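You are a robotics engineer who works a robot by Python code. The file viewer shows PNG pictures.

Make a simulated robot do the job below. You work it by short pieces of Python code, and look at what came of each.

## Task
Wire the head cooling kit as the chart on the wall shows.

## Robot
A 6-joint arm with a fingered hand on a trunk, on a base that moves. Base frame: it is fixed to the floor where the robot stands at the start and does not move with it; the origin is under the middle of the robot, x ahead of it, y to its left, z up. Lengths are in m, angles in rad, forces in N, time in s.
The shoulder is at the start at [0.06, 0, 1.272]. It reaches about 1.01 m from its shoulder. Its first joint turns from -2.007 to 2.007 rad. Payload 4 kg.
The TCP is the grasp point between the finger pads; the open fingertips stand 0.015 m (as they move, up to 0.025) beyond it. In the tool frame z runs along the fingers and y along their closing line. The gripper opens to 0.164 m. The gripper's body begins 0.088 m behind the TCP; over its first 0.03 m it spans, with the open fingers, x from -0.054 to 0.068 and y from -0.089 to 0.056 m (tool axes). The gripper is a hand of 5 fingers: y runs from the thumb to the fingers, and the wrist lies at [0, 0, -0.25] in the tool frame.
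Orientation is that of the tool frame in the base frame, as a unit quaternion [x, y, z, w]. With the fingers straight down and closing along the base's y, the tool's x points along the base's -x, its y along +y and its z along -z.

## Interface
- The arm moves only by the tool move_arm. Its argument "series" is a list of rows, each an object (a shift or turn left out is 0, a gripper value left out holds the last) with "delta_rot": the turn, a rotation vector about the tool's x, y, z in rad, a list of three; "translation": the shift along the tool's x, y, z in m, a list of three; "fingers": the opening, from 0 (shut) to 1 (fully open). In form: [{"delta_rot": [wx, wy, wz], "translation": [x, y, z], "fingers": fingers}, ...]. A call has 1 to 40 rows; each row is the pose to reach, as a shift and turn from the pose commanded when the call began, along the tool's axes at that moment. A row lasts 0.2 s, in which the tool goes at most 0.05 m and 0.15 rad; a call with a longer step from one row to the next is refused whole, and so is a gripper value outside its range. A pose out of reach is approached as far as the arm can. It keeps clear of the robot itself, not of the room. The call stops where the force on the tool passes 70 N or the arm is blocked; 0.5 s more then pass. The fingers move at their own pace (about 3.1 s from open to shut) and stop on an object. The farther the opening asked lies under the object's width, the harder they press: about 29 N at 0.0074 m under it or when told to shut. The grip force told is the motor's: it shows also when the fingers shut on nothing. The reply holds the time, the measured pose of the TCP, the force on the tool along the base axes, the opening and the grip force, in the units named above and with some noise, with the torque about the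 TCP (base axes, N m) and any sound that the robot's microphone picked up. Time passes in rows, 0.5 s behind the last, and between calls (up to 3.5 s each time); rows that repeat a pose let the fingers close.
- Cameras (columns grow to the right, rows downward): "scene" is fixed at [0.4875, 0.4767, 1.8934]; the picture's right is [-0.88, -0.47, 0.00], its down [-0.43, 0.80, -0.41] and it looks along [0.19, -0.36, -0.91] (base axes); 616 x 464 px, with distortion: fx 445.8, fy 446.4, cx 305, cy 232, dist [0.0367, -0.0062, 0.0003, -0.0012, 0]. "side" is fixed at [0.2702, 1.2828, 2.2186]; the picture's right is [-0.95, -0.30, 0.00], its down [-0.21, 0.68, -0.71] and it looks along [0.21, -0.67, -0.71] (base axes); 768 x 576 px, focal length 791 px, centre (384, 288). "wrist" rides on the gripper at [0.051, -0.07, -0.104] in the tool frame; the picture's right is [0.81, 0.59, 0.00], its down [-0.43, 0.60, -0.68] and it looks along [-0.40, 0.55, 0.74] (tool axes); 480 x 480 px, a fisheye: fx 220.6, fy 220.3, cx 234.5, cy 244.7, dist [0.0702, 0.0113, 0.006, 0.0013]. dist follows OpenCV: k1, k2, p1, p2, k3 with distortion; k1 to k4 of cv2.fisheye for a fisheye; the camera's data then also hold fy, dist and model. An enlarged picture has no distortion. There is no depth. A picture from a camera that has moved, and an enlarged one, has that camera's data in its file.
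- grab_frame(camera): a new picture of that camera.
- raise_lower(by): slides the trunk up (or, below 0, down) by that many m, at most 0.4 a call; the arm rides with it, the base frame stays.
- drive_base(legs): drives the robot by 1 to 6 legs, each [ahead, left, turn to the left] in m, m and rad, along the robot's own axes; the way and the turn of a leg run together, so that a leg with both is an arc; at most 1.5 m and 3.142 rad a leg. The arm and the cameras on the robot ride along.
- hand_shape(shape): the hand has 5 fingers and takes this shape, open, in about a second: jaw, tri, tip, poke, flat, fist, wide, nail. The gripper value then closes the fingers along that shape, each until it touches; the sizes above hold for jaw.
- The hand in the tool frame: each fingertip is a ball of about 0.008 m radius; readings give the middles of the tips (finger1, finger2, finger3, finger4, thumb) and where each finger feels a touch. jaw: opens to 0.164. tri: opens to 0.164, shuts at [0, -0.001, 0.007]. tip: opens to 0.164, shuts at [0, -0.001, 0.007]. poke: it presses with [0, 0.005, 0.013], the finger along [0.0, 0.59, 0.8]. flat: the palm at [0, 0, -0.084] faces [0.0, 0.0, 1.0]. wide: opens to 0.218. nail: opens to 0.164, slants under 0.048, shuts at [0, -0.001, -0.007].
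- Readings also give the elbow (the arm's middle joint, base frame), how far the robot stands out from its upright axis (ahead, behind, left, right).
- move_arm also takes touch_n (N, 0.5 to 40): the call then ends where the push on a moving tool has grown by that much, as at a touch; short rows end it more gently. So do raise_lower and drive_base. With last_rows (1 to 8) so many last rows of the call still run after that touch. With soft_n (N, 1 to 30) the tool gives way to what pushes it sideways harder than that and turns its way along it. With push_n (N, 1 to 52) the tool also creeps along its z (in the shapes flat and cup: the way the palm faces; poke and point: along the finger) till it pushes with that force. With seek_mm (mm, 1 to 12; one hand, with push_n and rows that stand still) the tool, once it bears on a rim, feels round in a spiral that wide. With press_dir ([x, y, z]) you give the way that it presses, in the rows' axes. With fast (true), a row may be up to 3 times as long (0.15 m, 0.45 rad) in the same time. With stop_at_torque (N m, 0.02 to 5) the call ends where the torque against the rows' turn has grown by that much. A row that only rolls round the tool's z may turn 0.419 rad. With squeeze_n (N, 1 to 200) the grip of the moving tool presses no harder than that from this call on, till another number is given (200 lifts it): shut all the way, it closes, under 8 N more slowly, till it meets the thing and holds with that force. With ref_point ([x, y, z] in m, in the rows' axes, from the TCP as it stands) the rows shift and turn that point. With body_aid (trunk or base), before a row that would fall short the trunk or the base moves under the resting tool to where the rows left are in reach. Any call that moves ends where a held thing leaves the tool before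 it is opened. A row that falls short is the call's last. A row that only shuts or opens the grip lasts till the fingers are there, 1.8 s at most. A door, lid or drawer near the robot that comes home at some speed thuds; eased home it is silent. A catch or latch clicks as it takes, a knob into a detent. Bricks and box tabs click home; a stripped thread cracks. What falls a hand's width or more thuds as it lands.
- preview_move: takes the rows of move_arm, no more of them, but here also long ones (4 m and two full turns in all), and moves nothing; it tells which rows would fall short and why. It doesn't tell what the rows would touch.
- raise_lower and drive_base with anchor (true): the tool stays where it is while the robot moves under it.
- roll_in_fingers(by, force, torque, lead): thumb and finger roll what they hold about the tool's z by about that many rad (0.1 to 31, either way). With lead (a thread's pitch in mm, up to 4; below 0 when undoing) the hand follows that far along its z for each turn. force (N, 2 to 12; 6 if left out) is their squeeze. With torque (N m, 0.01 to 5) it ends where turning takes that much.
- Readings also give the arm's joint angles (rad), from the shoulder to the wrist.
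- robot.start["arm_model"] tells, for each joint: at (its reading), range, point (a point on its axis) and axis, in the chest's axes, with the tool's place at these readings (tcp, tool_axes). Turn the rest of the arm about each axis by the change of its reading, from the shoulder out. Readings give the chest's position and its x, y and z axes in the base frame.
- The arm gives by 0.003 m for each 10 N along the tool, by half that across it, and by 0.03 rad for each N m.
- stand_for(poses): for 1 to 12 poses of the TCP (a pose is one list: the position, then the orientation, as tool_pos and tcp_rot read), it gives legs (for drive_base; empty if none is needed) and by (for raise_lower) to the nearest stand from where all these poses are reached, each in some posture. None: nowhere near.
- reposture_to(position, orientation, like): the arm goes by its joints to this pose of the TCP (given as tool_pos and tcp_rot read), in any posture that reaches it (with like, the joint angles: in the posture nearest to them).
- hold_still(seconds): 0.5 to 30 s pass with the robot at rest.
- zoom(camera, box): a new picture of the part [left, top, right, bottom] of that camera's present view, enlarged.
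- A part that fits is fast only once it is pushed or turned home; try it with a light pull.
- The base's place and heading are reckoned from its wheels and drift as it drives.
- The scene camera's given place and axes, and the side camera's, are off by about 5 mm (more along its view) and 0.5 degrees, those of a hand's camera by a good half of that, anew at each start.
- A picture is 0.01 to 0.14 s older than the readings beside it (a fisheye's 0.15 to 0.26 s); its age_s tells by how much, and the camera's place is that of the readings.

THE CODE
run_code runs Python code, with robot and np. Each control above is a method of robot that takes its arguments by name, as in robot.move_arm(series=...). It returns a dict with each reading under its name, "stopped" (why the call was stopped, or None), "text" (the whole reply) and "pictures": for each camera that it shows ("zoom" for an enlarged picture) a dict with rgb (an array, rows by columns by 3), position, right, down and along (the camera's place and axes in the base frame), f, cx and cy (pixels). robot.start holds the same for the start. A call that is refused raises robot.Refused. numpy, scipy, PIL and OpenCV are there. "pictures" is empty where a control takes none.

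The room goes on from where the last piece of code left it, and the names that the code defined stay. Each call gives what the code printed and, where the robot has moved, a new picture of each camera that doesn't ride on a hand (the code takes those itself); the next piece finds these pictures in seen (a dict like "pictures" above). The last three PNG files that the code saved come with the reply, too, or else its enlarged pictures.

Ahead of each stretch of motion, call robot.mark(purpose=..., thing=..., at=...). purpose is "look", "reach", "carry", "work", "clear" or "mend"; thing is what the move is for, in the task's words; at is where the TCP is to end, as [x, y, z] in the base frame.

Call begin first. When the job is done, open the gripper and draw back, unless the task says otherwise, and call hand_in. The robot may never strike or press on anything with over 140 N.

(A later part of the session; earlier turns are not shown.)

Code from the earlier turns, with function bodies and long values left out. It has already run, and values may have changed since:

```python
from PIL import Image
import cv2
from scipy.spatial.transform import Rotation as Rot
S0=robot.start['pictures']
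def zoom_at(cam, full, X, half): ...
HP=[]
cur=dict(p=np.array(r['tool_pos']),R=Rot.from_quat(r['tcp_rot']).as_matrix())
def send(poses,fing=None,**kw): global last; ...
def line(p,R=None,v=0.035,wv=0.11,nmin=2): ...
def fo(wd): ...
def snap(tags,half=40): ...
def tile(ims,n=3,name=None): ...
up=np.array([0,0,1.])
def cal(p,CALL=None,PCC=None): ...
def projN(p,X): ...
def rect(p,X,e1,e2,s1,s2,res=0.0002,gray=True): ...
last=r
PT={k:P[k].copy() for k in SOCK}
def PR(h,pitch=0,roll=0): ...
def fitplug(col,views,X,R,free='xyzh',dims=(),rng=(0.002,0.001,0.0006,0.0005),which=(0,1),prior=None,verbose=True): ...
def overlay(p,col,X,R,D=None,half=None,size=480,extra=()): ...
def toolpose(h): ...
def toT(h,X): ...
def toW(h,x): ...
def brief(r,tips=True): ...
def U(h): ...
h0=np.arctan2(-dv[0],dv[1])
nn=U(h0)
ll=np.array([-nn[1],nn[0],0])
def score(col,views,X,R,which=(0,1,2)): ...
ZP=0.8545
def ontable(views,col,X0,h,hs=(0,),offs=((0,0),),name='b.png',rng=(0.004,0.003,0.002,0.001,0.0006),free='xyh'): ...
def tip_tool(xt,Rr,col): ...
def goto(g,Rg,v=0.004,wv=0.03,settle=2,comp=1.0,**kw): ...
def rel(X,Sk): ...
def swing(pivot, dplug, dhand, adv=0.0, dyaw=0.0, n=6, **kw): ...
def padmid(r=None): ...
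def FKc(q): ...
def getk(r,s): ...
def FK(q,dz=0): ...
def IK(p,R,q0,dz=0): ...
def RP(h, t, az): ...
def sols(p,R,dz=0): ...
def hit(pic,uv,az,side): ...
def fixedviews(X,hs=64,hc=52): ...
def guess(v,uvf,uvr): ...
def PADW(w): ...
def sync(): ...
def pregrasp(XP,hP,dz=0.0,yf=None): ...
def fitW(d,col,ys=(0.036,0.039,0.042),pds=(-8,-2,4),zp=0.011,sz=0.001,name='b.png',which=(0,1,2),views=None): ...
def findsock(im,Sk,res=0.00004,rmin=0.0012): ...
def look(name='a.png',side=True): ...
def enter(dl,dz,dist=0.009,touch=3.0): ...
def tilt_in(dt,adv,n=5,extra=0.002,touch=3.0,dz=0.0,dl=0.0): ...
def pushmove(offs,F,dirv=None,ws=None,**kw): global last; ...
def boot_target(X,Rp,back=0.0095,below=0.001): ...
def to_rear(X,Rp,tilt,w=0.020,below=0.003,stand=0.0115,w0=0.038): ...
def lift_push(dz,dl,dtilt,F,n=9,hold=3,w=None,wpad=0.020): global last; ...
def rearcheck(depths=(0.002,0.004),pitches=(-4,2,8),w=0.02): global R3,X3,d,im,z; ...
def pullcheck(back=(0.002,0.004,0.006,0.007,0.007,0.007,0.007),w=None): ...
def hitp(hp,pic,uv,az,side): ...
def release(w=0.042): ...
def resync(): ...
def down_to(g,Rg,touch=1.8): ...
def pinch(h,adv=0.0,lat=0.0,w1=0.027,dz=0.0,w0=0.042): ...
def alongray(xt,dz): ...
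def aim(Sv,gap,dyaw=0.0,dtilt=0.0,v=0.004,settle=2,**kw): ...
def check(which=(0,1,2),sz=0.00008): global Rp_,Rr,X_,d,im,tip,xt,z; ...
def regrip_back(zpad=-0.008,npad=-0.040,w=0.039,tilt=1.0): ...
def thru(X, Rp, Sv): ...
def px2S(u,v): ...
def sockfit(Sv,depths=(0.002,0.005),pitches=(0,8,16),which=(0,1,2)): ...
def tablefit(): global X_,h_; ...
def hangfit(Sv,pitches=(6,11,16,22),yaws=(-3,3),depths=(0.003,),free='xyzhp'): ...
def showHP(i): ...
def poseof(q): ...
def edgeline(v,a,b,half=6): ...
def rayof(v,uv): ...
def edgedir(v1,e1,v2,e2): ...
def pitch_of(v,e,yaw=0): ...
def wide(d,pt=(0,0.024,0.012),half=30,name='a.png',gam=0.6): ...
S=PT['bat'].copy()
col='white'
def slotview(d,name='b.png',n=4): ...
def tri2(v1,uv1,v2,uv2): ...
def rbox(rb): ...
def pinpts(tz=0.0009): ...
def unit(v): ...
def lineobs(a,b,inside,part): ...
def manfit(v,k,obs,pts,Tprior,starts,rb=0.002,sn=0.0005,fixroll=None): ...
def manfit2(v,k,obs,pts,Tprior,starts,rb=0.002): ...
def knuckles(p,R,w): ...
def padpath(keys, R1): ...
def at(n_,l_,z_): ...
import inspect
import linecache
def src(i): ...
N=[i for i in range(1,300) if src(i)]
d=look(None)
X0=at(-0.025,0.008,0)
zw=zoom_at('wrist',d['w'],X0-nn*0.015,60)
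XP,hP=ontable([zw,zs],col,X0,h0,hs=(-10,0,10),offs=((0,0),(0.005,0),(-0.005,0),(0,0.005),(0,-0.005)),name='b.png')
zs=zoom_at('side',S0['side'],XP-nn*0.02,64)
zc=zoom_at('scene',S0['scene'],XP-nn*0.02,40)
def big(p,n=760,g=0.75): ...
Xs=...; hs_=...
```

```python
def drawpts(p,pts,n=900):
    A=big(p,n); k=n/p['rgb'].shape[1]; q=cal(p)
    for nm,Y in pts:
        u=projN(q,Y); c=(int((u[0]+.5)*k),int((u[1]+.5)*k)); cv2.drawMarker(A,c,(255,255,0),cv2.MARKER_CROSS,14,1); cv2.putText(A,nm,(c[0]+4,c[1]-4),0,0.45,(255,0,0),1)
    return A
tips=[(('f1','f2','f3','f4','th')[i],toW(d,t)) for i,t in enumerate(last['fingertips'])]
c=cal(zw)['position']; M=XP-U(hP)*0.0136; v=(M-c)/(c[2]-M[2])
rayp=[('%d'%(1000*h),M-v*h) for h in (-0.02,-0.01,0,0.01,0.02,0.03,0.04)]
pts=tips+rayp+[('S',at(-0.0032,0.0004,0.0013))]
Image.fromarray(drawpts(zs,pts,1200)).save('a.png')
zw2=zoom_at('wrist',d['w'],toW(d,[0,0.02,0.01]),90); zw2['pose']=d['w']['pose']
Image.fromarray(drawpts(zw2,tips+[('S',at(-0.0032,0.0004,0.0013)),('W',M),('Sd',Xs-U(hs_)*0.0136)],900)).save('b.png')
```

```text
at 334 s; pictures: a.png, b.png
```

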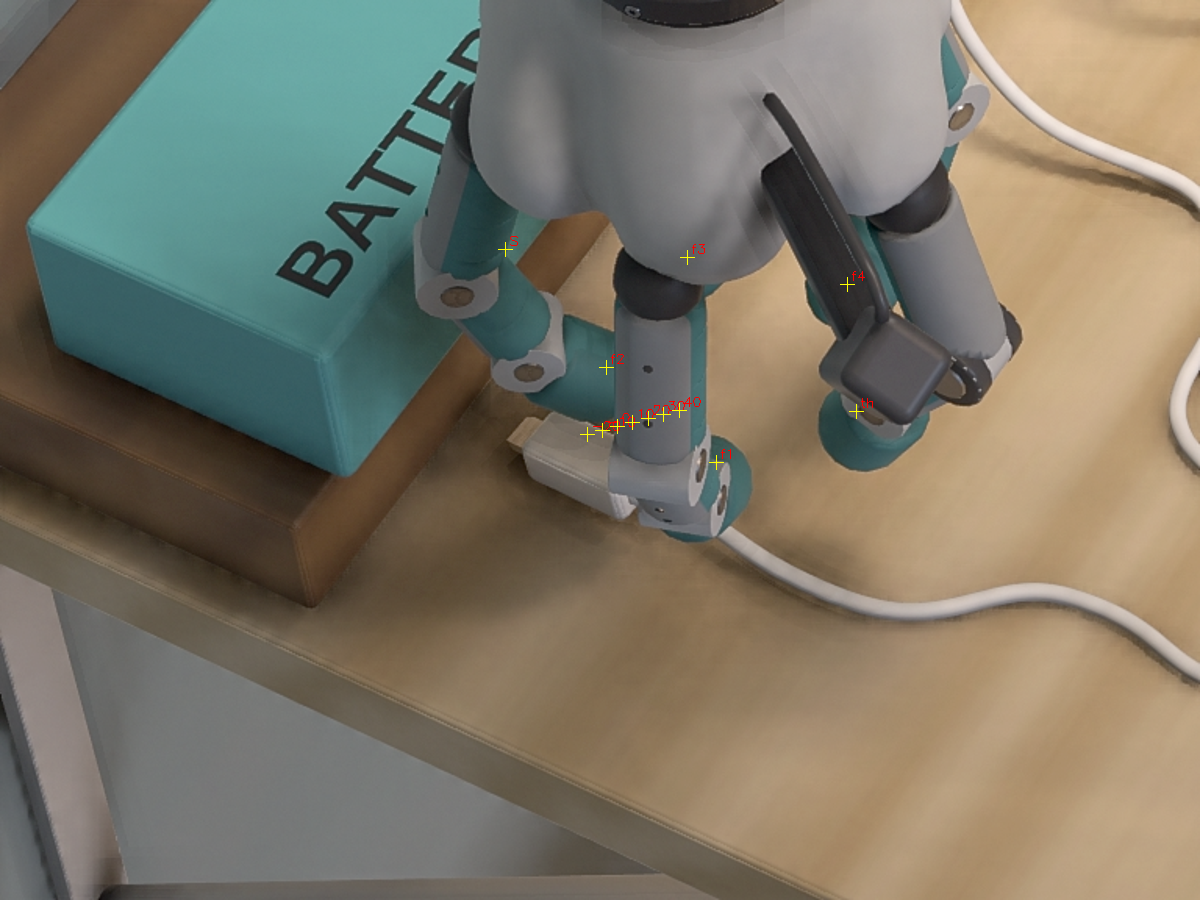

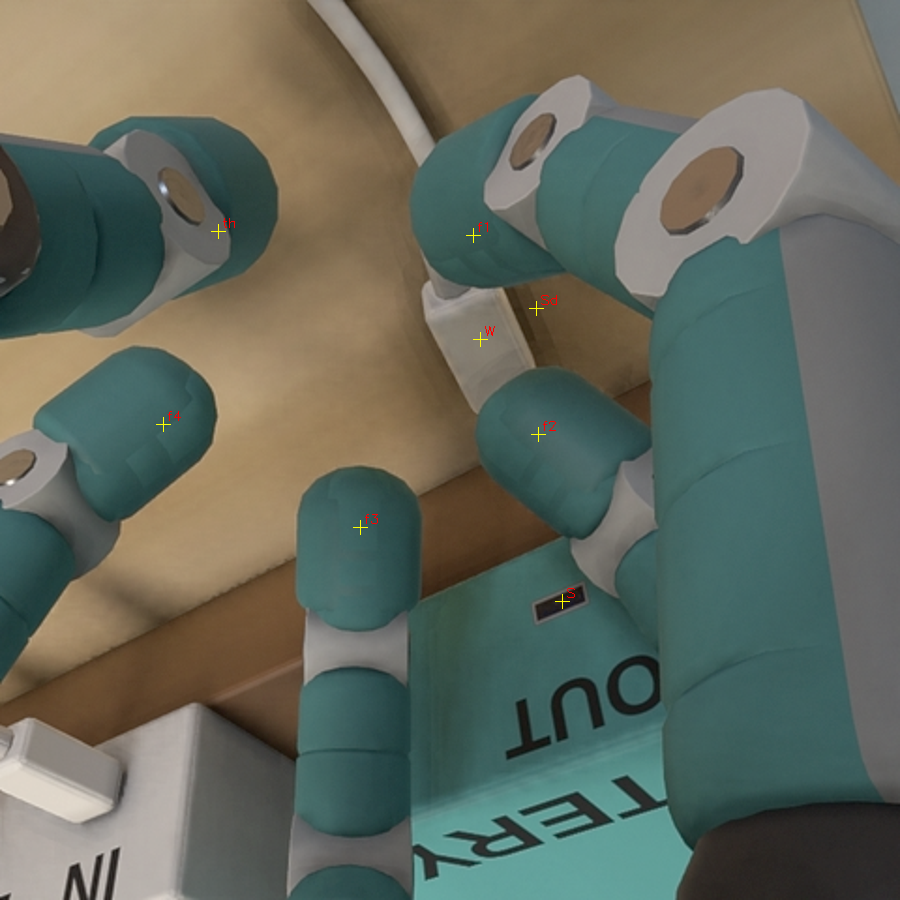

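```python
last=robot.hold_still(seconds=0.5); brief(last)
d=look(None)
zw=zoom_at('wrist',d['w'],XP-nn*0.015,60); zw['pose']=d['w']['pose']; zs=zoom_at('side',S0['side'],XP-nn*0.02,64)
XP,hP=ontable([zw,zs],col,Xs,hs_,hs=(-5,0,5),offs=((0,0),(0.003,0),(-0.003,0),(0,0.003),(0,-0.003),(0,-0.012)),name='b.png')
print(rel(XP,S),np.degrees(hP-h0),d['w'].get('age_s'))
Image.fromarray(big(zw,900)).save('c.png')
```

```text
t 334.2 stop None p [0.7499, 0.4096, 0.9017] h -10.55 tilt 2.11 roll 0.03 F [0.0, 0.6, 0.0] T [-0.02, 0.01, -0.04] w 0.0405 ff 0.1
  tips [[0.0263, -0.0093, 0.0067], [0.0166, 0.0229, 0.0075], [-0.0176, 0.023, 0.0063], [-0.0273, -0.0095, 0.0061], [0.0004, -0.0287, 0.0067]]
   mean force: [0.0, -0.37, 0.02]
on table [0.7992 0.4166 0.8545] -12.2 score 32.4
[-0.0177  0.0159 -0.041 ] -1.9181765955363215 0.175
at 334 s; pictures: scene, side, b.png, c.png
```

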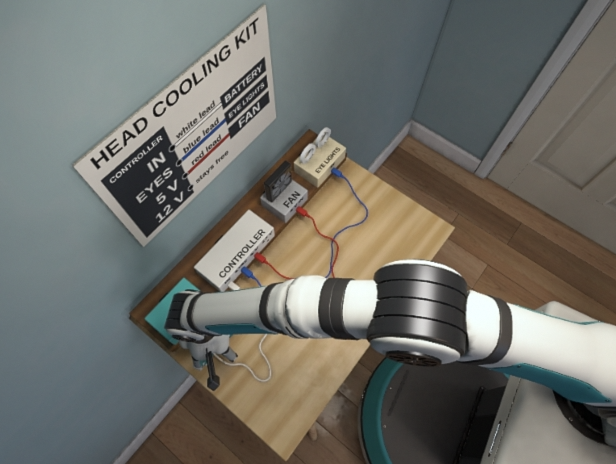

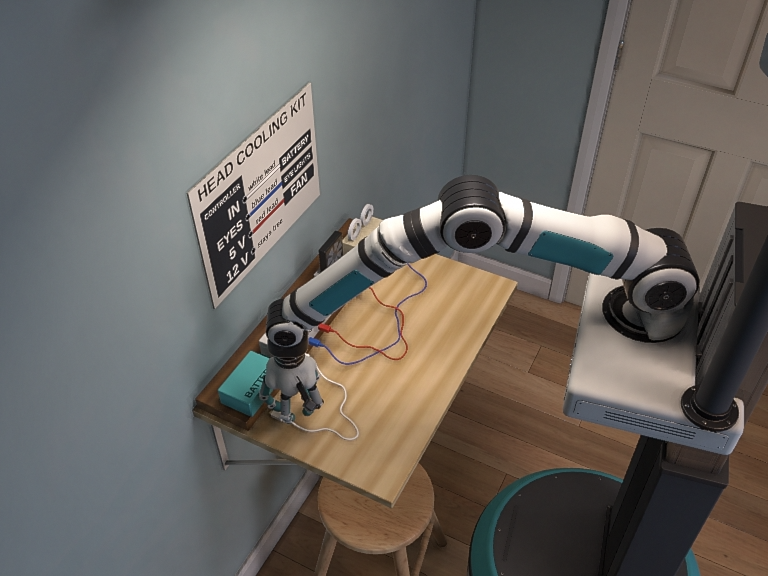

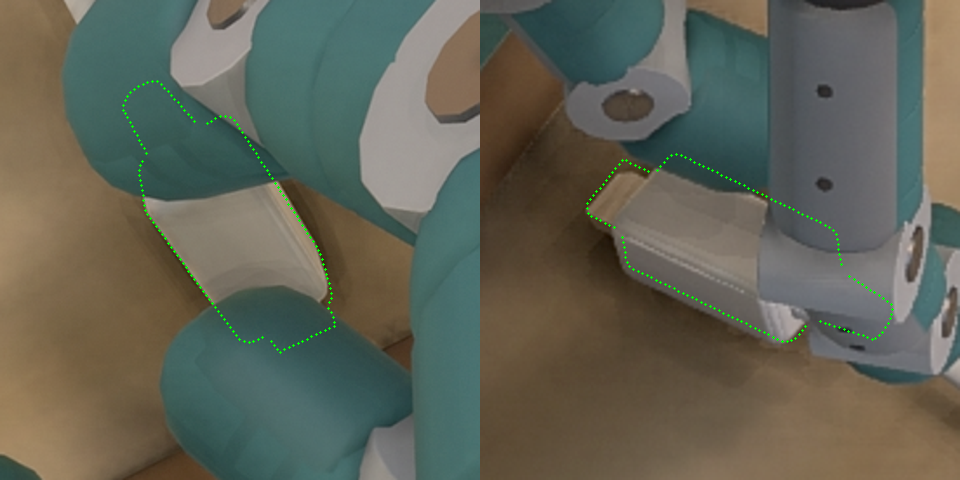

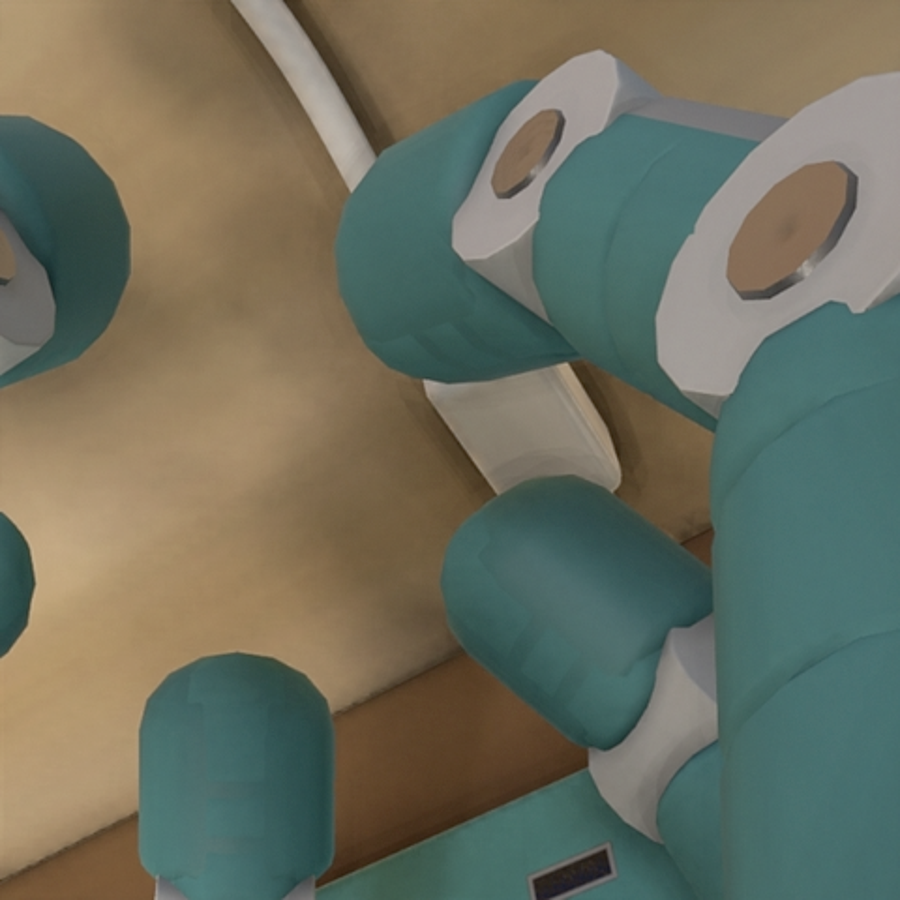

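```python
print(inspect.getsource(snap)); print(type(HP[-1]), HP[-1].keys() if isinstance(HP[-1],dict) else HP[-1])
for i,h in enumerate(HP):
    try:
        p_,R_=(h['p'],h['R']) if isinstance(h,dict) and 'p' in h else toolpose(h)
    except Exception as e:
        print(e); break
    if p_[2]<0.872: print(i,np.round(p_,4),'tilt',round(np.degrees(np.arcsin(R_[2,1])),1),'pad z(0.042)',round((p_+R_@PADW(0.042))[2],4),'(0.027)',round((p_+R_@PADW(0.027))[2],4), {k:v for k,v in h.items() if k in('w','width')} if isinstance(h,dict) and not isinstance(h.get('w'),dict) else '')
zw2=zoom_at('wrist',d['w'],XP-nn*0.05,90); zw2['pose']=d['w']['pose']
im,ok=rect(cal(zw2),at(-0.06,0.012,0.851-S[2]),-ll,-nn,0.07,0.07,0.0002,gray=False)
im2,ok=rect(cal(zs),at(-0.06,0.012,0.851-S[2]),-ll,-nn,0.07,0.07,0.0002,gray=False)
Image.fromarray(np.clip(255*(np.hstack([im,im2])/255.)**0.75,0,255).astype(np.uint8)).save('a.png')
```

```text
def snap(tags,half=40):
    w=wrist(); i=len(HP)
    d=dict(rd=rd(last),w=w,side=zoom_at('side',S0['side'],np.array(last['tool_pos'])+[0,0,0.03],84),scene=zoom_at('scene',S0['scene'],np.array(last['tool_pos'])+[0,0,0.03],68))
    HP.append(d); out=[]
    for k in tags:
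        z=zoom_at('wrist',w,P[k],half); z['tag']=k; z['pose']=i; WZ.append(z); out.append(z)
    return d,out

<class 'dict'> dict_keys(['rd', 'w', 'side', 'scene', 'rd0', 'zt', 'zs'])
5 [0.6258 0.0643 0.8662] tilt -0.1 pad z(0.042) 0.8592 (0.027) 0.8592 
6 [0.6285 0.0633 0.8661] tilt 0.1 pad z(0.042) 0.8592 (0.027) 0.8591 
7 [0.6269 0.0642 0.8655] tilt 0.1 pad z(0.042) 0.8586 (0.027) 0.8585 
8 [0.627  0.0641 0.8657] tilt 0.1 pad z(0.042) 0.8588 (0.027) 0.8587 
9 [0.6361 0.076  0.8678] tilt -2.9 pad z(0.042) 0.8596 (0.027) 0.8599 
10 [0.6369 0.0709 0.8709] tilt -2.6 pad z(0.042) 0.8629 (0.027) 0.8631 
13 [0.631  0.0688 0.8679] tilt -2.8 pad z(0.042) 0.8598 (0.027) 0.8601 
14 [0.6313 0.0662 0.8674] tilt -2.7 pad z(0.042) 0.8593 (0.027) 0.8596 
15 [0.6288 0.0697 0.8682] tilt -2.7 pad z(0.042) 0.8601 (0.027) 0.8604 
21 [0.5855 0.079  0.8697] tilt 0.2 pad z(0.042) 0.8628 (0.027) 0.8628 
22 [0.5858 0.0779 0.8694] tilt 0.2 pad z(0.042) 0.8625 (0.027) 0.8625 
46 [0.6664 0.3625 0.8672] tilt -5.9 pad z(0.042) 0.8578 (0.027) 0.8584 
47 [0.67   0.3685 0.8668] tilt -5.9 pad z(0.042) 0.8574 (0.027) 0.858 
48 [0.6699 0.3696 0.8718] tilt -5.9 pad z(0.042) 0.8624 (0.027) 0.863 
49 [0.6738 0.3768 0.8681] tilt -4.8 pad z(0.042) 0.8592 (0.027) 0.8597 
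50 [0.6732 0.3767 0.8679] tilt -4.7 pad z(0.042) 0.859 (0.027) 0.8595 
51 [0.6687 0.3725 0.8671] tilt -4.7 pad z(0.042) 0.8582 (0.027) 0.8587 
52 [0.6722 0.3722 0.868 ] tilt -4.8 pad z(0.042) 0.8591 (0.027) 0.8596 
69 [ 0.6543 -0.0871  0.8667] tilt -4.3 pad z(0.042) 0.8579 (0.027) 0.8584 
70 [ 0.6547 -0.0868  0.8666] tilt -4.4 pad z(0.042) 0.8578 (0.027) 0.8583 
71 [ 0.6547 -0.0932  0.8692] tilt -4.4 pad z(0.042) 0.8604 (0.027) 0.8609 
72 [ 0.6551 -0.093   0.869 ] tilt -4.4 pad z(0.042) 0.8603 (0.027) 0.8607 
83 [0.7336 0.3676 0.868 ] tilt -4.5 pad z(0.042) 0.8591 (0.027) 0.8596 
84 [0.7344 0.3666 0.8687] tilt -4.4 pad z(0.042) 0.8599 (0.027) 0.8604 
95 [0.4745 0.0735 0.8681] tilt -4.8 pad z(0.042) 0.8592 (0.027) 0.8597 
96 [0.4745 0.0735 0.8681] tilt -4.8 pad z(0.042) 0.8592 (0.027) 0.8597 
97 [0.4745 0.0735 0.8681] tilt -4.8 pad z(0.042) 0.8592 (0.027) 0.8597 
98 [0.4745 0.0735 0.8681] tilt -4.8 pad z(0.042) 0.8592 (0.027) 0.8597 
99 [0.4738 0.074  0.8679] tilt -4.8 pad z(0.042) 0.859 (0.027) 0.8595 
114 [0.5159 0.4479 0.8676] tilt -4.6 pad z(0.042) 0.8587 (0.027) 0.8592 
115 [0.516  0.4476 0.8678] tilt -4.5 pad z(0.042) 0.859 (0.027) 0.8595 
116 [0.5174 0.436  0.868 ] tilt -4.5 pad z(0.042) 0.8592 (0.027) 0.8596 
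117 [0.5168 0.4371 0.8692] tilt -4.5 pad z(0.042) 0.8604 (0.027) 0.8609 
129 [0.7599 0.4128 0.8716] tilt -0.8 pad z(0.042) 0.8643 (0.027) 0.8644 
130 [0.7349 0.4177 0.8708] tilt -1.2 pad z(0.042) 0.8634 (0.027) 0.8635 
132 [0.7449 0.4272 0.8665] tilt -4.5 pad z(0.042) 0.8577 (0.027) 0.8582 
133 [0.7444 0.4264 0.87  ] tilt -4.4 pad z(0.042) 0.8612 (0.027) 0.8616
at 334 s; pictures: a.png
```

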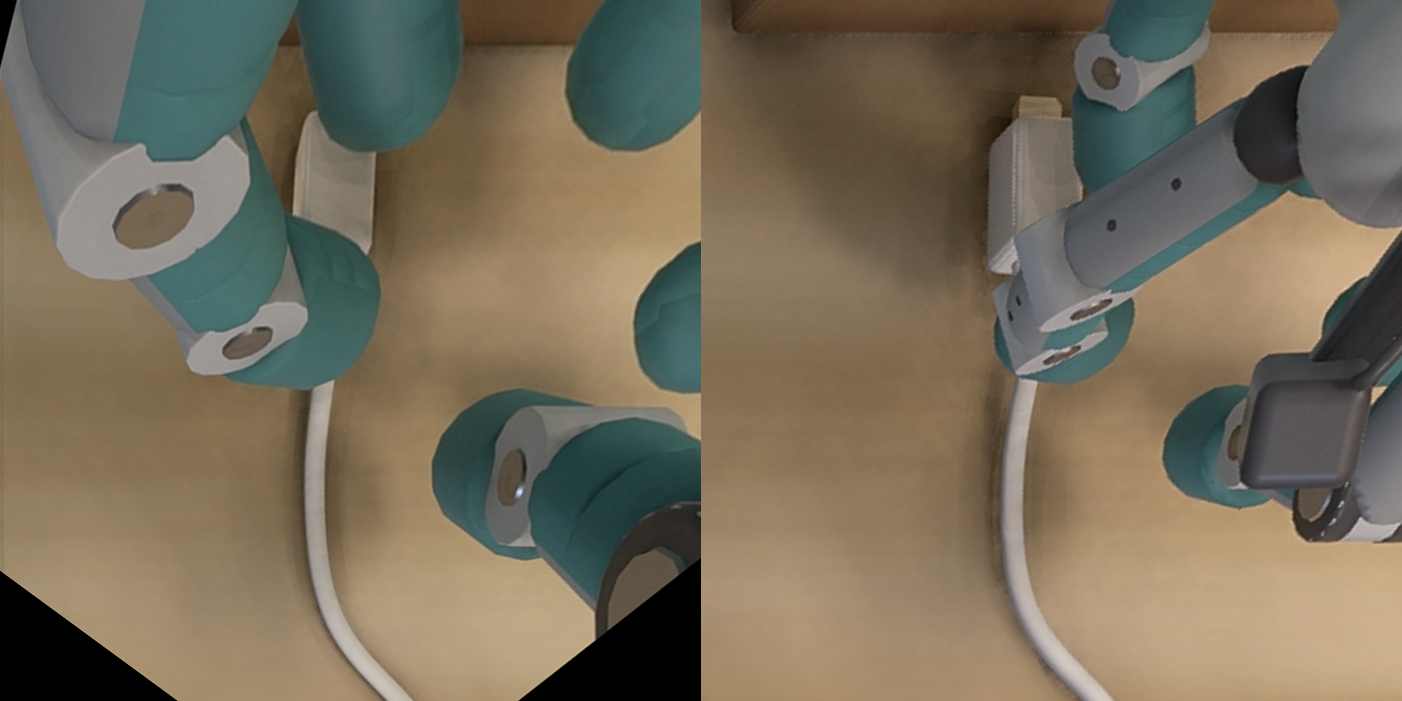

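```python
for ln in (-4.5,-6,-7):
    LEAN=np.radians(ln)
    for yf in (0.045,0.047):
        g,Rg=pregrasp(XP,hP,yf=yf); print(ln,yf,rel(g,S),[knuckles(g,Rg,w) for w in (0.042,0.040,0.027)])
# where is the battery's face as the wrist camera sees it, and the finger's outline from the side
print(rel(XP,S))
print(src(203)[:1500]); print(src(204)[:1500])
```

```text
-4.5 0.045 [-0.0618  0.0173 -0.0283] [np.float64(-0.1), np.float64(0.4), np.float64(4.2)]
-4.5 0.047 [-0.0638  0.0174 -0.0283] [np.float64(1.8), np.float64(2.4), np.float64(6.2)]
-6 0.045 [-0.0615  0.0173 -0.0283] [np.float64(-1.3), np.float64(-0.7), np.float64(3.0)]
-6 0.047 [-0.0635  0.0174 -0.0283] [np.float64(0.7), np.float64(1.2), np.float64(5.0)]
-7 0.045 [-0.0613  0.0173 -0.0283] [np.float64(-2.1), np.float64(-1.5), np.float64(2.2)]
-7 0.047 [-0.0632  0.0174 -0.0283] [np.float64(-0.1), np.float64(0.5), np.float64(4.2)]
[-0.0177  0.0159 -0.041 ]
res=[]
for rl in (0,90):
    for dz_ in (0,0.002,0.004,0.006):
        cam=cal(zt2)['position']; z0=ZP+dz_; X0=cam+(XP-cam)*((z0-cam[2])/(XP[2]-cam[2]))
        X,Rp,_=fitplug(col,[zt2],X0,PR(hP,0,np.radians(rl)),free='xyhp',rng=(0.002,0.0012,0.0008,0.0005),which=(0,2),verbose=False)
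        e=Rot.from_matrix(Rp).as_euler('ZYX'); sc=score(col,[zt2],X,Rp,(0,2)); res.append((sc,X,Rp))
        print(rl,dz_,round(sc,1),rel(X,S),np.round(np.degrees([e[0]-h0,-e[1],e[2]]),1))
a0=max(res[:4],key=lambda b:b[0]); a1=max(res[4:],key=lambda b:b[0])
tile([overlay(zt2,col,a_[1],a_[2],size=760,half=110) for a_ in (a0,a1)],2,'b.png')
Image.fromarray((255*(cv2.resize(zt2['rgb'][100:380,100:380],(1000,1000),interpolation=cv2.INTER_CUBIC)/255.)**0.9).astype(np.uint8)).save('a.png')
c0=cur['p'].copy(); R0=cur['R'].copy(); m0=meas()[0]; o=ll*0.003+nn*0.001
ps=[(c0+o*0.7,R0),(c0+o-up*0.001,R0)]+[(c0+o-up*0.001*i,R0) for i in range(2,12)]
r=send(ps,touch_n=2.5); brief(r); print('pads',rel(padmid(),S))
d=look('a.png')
at 334 s; pictures: none, as the robot has not moved
```

```python
LEAN=np.radians(-6); g,Rg=pregrasp(XP,hP,dz=0.013,yf=0.049)
robot.mark(purpose='mend',thing='white plug on the table (pick it up again)',at=[float(v) for v in g])
resync(); ps=line(g,Rg,v=0.007,wv=0.04); ps.append(ps[-1]); print(len(ps),[float(knuckles(p_,R_,0.042)) for p_,R_ in ps])
r=send(ps,fing=fo(0.042)); brief(r)
d=look('a.png')
XP,hP=ontable([d['zt']],col,XP,hP,hs=(-4,0,4),offs=((0,0),(0.003,0),(-0.003,0),(0,0.003),(0,-0.003)),name='b.png')
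print(rel(XP,S),np.degrees(hP-h0),toT(d,XP),d['rd']['p'],d['rd0']['p'])
```

```text
5 [7.1, 5.3, 3.6, 2.7, 2.7]
t 335.7 stop None p [0.7516, 0.4267, 0.8785] h -11.78 tilt -6.12 roll 0.1 F [0.2, 1.1, -0.2] T [0.04, -0.02, 0.03] w 0.0405 ff 0.0
  tips [[0.0263, -0.0093, 0.0067], [0.0166, 0.0229, 0.0075], [-0.0176, 0.023, 0.0063], [-0.0273, -0.0095, 0.0061], [0.0004, -0.0287, 0.0067]]
on table [0.7961 0.4163 0.8545] -13.0 score 42.1
[-0.0208  0.015  -0.041 ] -2.744401146463085 [0.0002 0.0478 0.0183] [0.7515 0.4254 0.878 ] [0.7516 0.4267 0.8785]
at 336 s; pictures: scene, side, a.png, b.png
```

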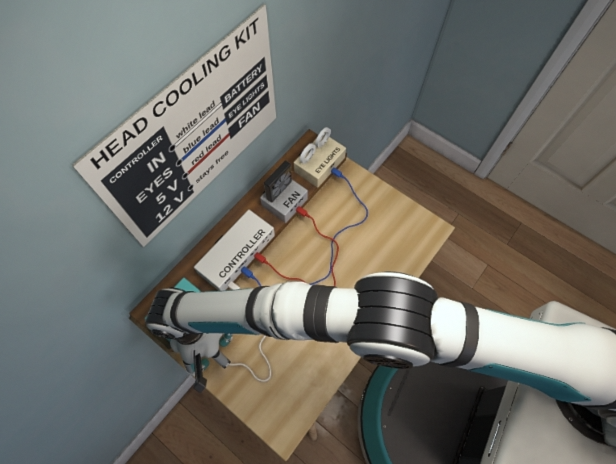

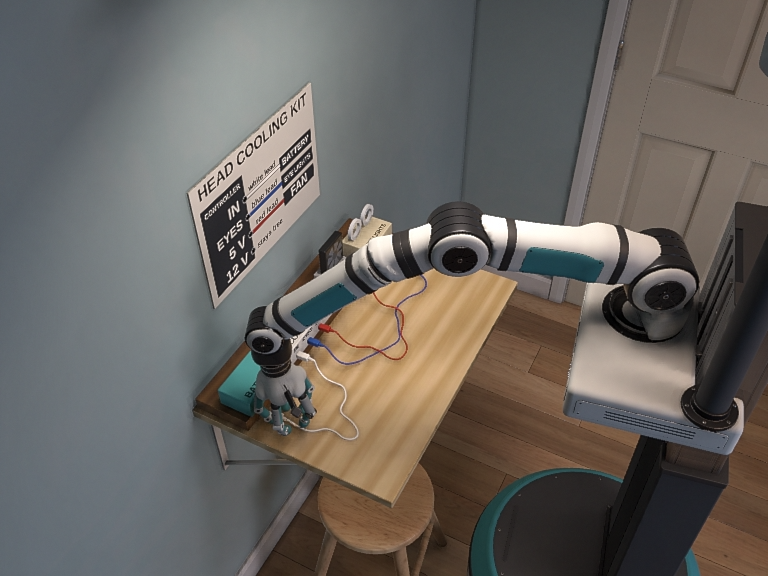

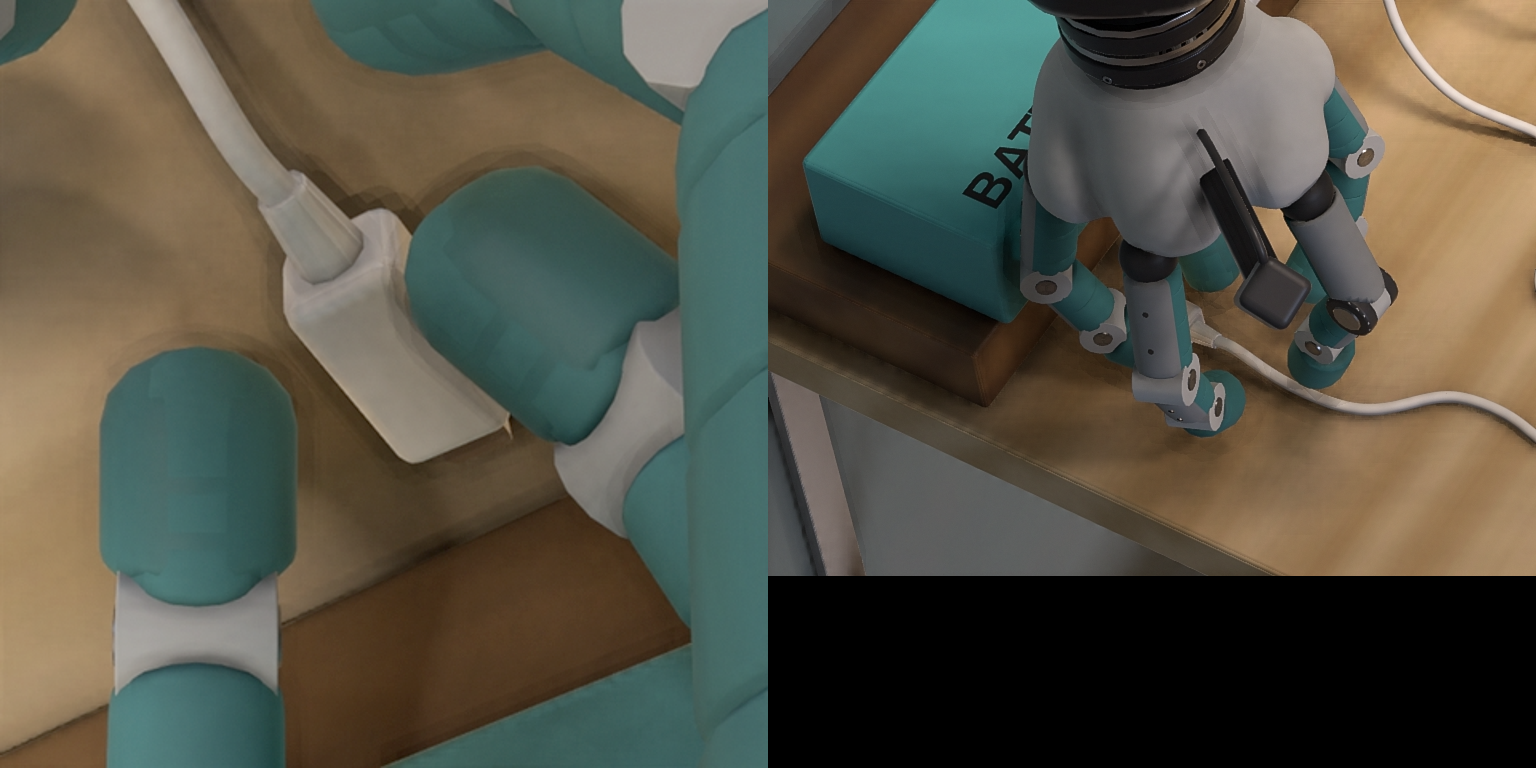

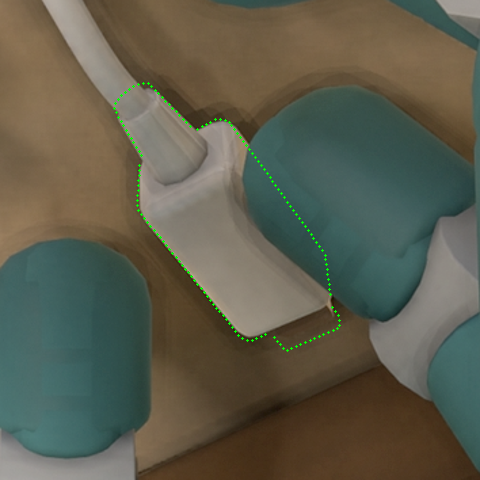

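```python
hP=np.radians(-12.6); g,Rg=pregrasp(XP,hP,yf=0.045); print(rel(g,d['rd']['p']),knuckles(g,Rg,0.042))
robot.mark(purpose='mend',thing='white plug on the table (pick it up again)',at=[float(v) for v in g])
dp=g-d['rd']['p']; dh=dp*[1,1,0]; c0=cur['p'].copy()
R1=Rot.from_rotvec(Rot.from_matrix(Rg@d['rd']['R'].T).as_rotvec()*[0,0,1]).as_matrix()@cur['R']
ps=[(c0+dh*a+up*(dp[2]+0.003)*b,R1) for a,b in ((0.6,0.25),(1,0.6),(1,0.85),(1,1))]
ps+=[(ps[-1][0]-up*0.001*i,R1) for i in range(1,8)]
r=send(ps,touch_n=2.0); brief(r); print('pads',padmid(),rel(padmid(),S))
d=look('a.png')
X_,Rp,_=fitplug(col,[d['zt']],XP,PR(hP),free='xyh',rng=(0.003,0.002,0.001,0.0006),which=(0,2))
x=toT(d,X_); print(x,d['rd']['p'],d['rd0']['p']); Image.fromarray(overlay(d['zt'],col,X_,Rp,size=700)).save('b.png')
```

```text
[ 0.0017  0.0008 -0.0108] 1.5
t 338.1 stop stopped in row 10: the force on the tool changed by as much as was asked; the commanded pose now lies on the row's line, as far along as the tool got p [0.7525, 0.4284, 0.8689] h -12.35 tilt -6.21 roll 0.14 F [0.4, -0.2, 1.7] T [0.0, -0.04, 0.0] w 0.0405 ff 0.1
  tips [[0.0263, -0.0093, 0.0067], [0.0165, 0.0226, 0.006], [-0.0176, 0.023, 0.0063], [-0.0273, -0.0095, 0.0061], [0.0004, -0.0287, 0.0067]]
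   touch: [-, [0.0117, 0.0255, 0.0165], [-0.0133, 0.0251, 0.016], -, -]
   stopped in row 10: the force on the tool changed by as much as was asked; the commanded pose now lies on the row's line, as far along as the tool got
pads [0.7739 0.4232 0.8603] [-0.0438  0.0178 -0.0352]
white X [0.7953 0.4163 0.8545] h,pitch,roll [-11.99  -0.     0.  ] n [53] med 0.24 {}
[-0.0014  0.0441  0.0099] [0.7539 0.4269 0.8691] [0.7525 0.4284 0.8689]
at 338 s; pictures: scene, side, a.png, b.png
```

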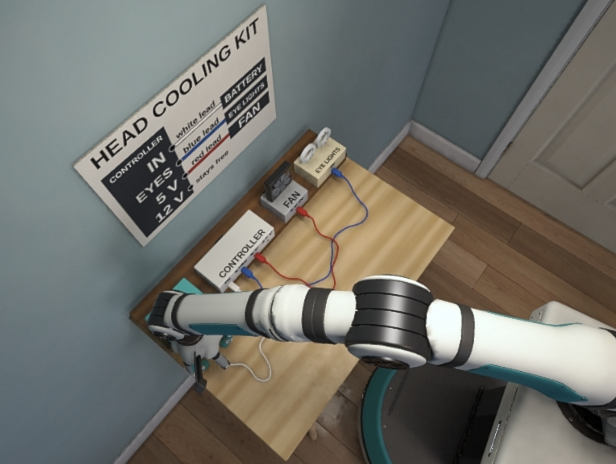

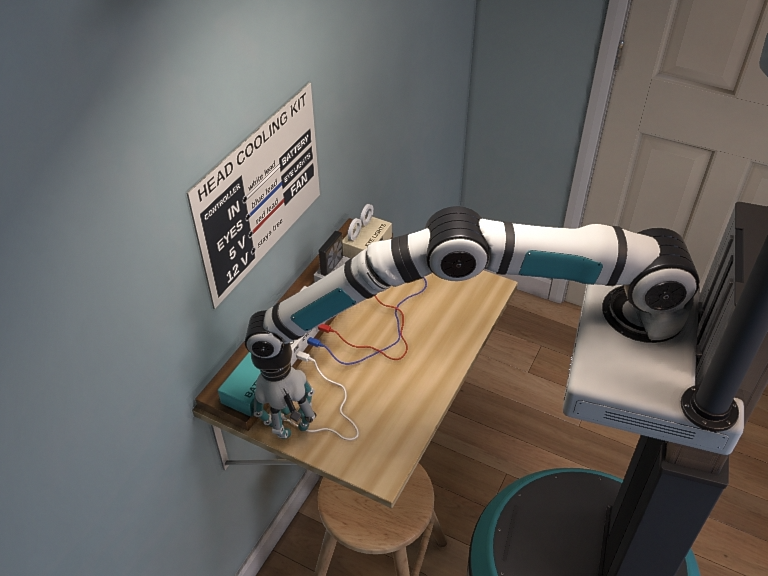

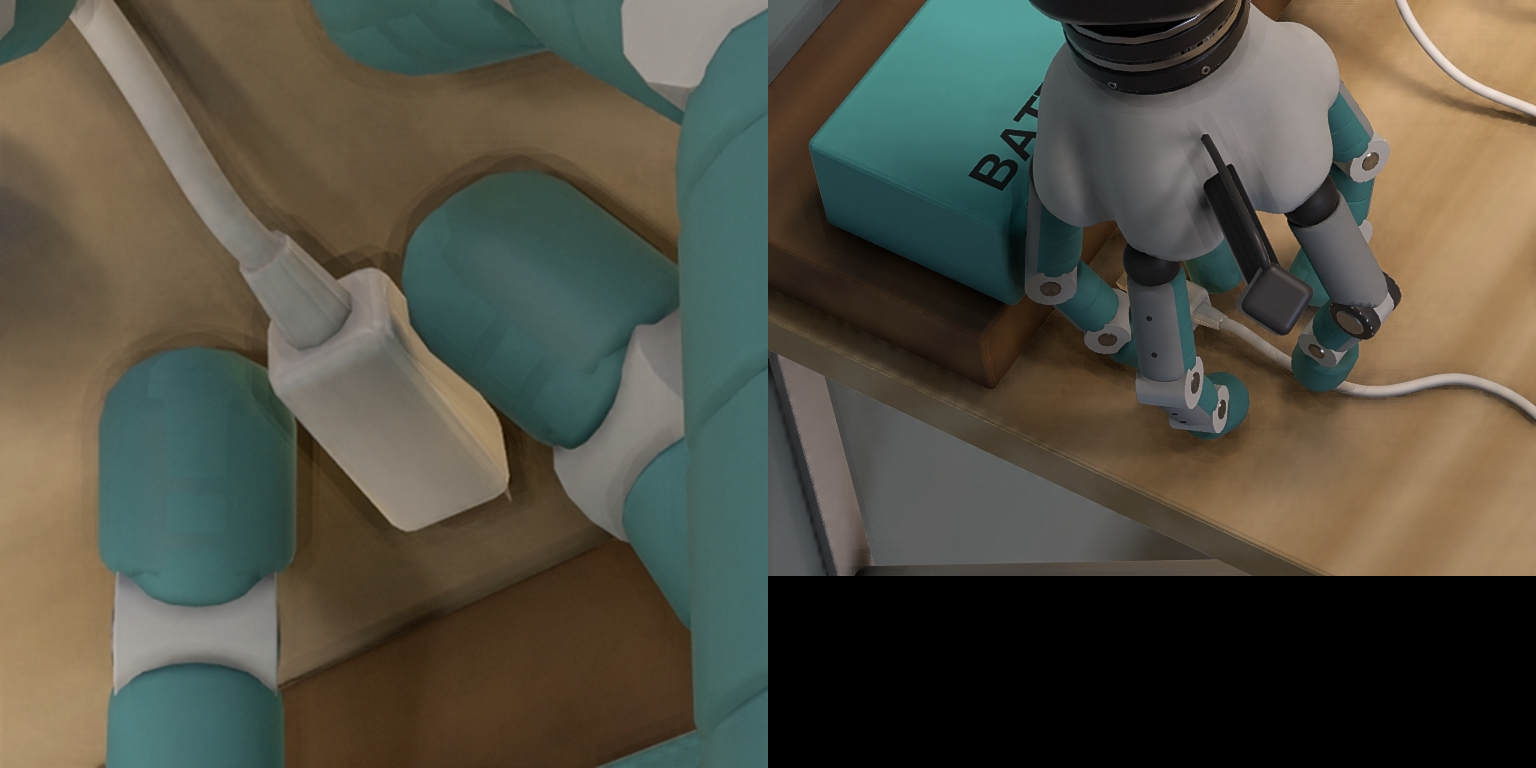

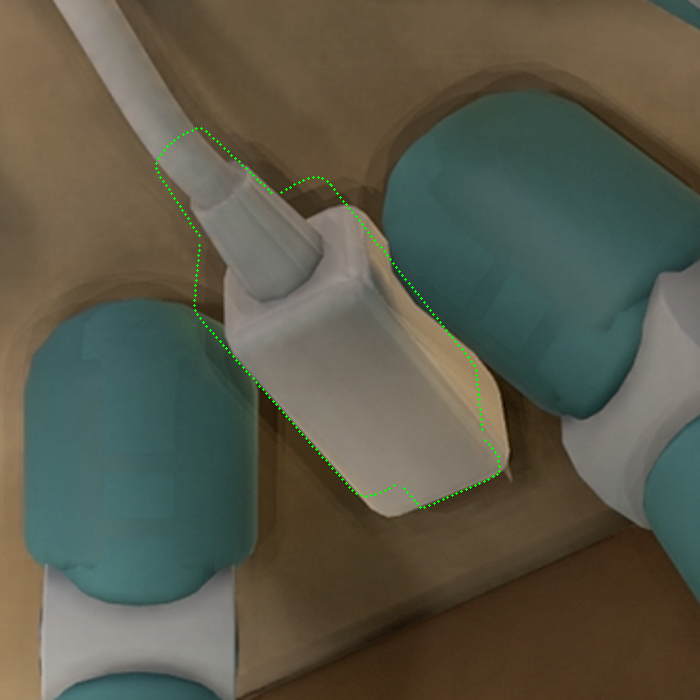

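```python
best=[]
for y in (0.046,0.048,0.050):
    for x_ in (-0.001,0.001):
        X0=toW(d,[x_,y,0.0105-(y-0.025)*0.108])
        X_,Rp,_=fitplug(col,[d['zt']],X0,PR(hP),free='xyh',rng=(0.002,0.0012,0.0008,0.0005),which=(0,2),verbose=False)
        best.append((score(col,[d['zt']],X_,Rp,(0,2)),X_,Rp))
best.sort(key=lambda b:-b[0])
for sc,X_,Rp in best[:3][::-1]: print(round(sc,1),toT(d,X_),X_,np.degrees(np.arctan2(Rp[1,0],Rp[0,0])))
Image.fromarray(overlay(d['zt'],col,X_,Rp,size=800)).save('b.png')
```

```text
27.2 [-0.0004  0.0467  0.0082] [0.7983 0.4167 0.8559] -11.049970583588077
27.4 [-0.0004  0.0467  0.0082] [0.7983 0.4167 0.8559] -11.015466302496963
27.5 [-0.0004  0.0467  0.0082] [0.7983 0.4167 0.8559] -11.068435025418589
at 338 s; pictures: b.png
```

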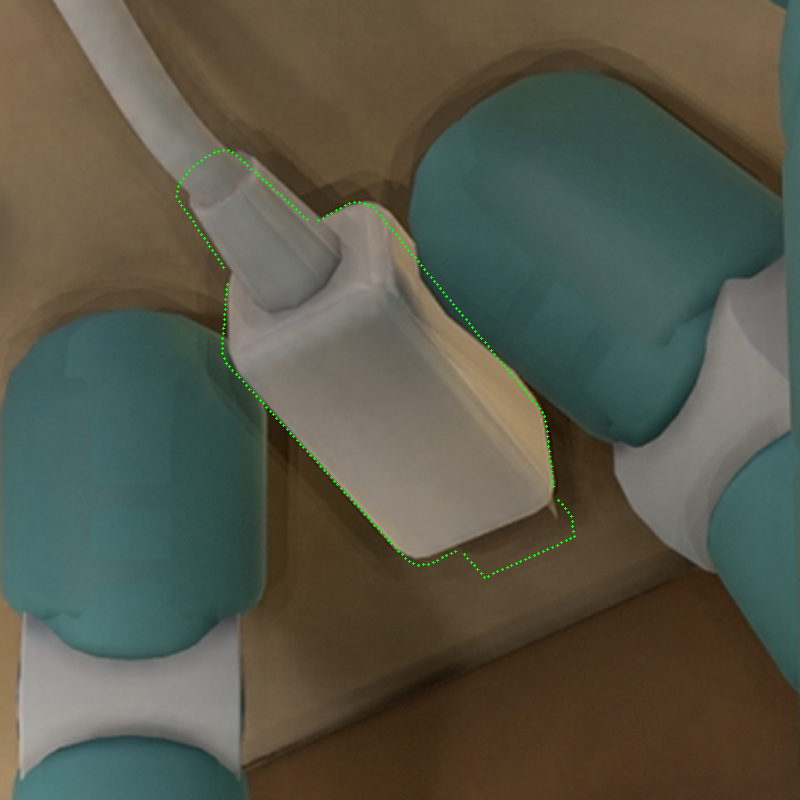

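```python
def zimg(h,n=500,t=''):
    A=big(h['zt'],n); cv2.putText(A,t,(5,20),0,0.7,(255,0,0),2); return A
idx=[i for i in range(95,len(HP)) if 'zt' in HP[i]]
for i in idx:
    h=HP[i]; print(i,rel(h['rd']['p'],PT['IN'] if i<114 else S),round(np.degrees(np.arcsin(h['rd']['R'][2,1])),1),[k for k in h['rd'] if k not in('p','R')], h['rd'].get('w'))
tile([zimg(HP[i],t=str(i)) for i in (98,99,132,133,len(HP)-1,134)],3,'a.png');
```

```text
95 [-0.2761 -0.2636 -0.0275] -4.8 ['tips', 'q', 'base'] None
96 [-0.2761 -0.2636 -0.0275] -4.8 ['tips', 'q', 'base'] None
97 [-0.2761 -0.2636 -0.0275] -4.8 ['tips', 'q', 'base'] None
98 [-0.2761 -0.2636 -0.0275] -4.8 ['tips', 'q', 'base'] None
99 [-0.2768 -0.2633 -0.0277] -4.8 ['tips', 'q', 'base'] None
100 [-0.0543 -0.0015  0.0018] 3.9 ['tips', 'q', 'base'] None
101 [-0.0509 -0.0007  0.0011] 6.9 ['tips', 'q', 'base'] None
102 [-0.0489  0.0003  0.0041] 6.7 ['tips', 'q', 'base'] None
103 [-0.0473  0.0029  0.0044] 6.9 ['tips', 'q', 'base'] None
104 [-0.0476  0.001   0.0025] 8.7 ['tips', 'q', 'base'] None
105 [-0.0463  0.0011  0.0094] 9.2 ['tips', 'q', 'base'] None
106 [-0.0444 -0.0006  0.0079] 14.1 ['tips', 'q', 'base'] None
107 [-0.0462  0.0008  0.0062] 15.7 ['tips', 'q', 'base'] None
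108 [-0.0449 -0.0012  0.0057] 15.4 ['tips', 'q', 'base'] None
109 [-0.0418  0.0002  0.0041] 15.4 ['tips', 'q', 'base'] None
110 [-0.0421 -0.0009  0.0047] 15.5 ['tips', 'q', 'base'] None
111 [-0.0449  0.0014  0.0063] 15.8 ['tips', 'q', 'base'] None
112 [-0.0466  0.0001  0.0078] 15.8 ['tips', 'q', 'base'] None
113 [-0.3007  0.1156 -0.0105] -4.6 ['tips', 'q', 'base'] None
114 [-0.3021 -0.0038 -0.0279] -4.6 ['tips', 'q', 'base'] None
115 [-0.302  -0.0041 -0.0276] -4.5 ['tips', 'q', 'base'] None
116 [-0.2985 -0.0153 -0.0275] -4.5 ['tips', 'q', 'base'] None
117 [-0.2993 -0.0143 -0.0263] -4.5 ['tips', 'q', 'base'] None
118 [-0.06    0.0004  0.0071] 5.2 ['tips', 'q', 'base'] None
119 [-0.0557  0.0007  0.0051] 5.3 ['tips', 'q', 'base'] None
120 [-0.0507 -0.0002  0.0051] 5.3 ['tips', 'q', 'base'] None
121 [-0.0502 -0.0001  0.0073] 5.2 ['tips', 'q', 'base'] None
122 [-0.0506  0.0001  0.0065] 15.5 ['tips', 'q', 'base'] None
123 [-0.048   0.0004  0.0076] 15.5 ['tips', 'q', 'base'] None
124 [-0.0572 -0.0006  0.0084] 7.9 ['tips', 'q', 'base'] None
125 [-0.0569  0.0061 -0.0075] 2.2 ['tips', 'q', 'base'] None
126 [-0.0537  0.0039 -0.0203] 8.9 ['tips', 'q', 'base'] None
127 [-0.0533  0.0032 -0.0109] 14.7 ['tips', 'q', 'base'] None
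128 [-0.0571  0.0024 -0.0223] -0.9 ['tips', 'q', 'base'] None
129 [-0.0557  0.0051 -0.0239] -0.8 ['tips', 'q', 'base'] None
130 [-0.0812  0.0055 -0.0246] -1.2 ['tips', 'q', 'base'] None
131 [-0.0761  0.0141 -0.0131] -4.6 ['tips', 'q', 'base'] None
132 [-0.073   0.0166 -0.029 ] -4.5 ['tips', 'q', 'base'] None
133 [-0.0734  0.0157 -0.0255] -4.4 ['tips', 'q', 'base'] None
134 [-0.0547  0.0005  0.0061] 5.8 ['tips', 'q', 'base'] None
135 [-0.0527  0.0025  0.0047] 5.7 ['tips', 'q', 'base'] None
136 [-0.0527  0.0025  0.0047] 5.7 ['tips', 'q', 'base'] None
137 [-0.0474  0.0012  0.007 ] 5.8 ['tips', 'q', 'base'] None
138 [-0.0462  0.0007  0.0083] 11.5 ['tips', 'q', 'base'] None
139 [-0.0654 -0.0003  0.0052] 2.1 ['tips', 'q', 'base'] None
140 [-0.0654 -0.0003  0.0052] 2.1 ['tips', 'q', 'base'] None
141 [-0.0653 -0.0004  0.0049] 2.1 ['tips', 'q', 'base'] None
142 [-0.0662  0.016  -0.0175] -6.4 ['tips', 'q', 'base'] None
143 [-0.0641  0.0179 -0.0264] -6.2 ['tips', 'q', 'base'] None
at 338 s; pictures: a.png
```

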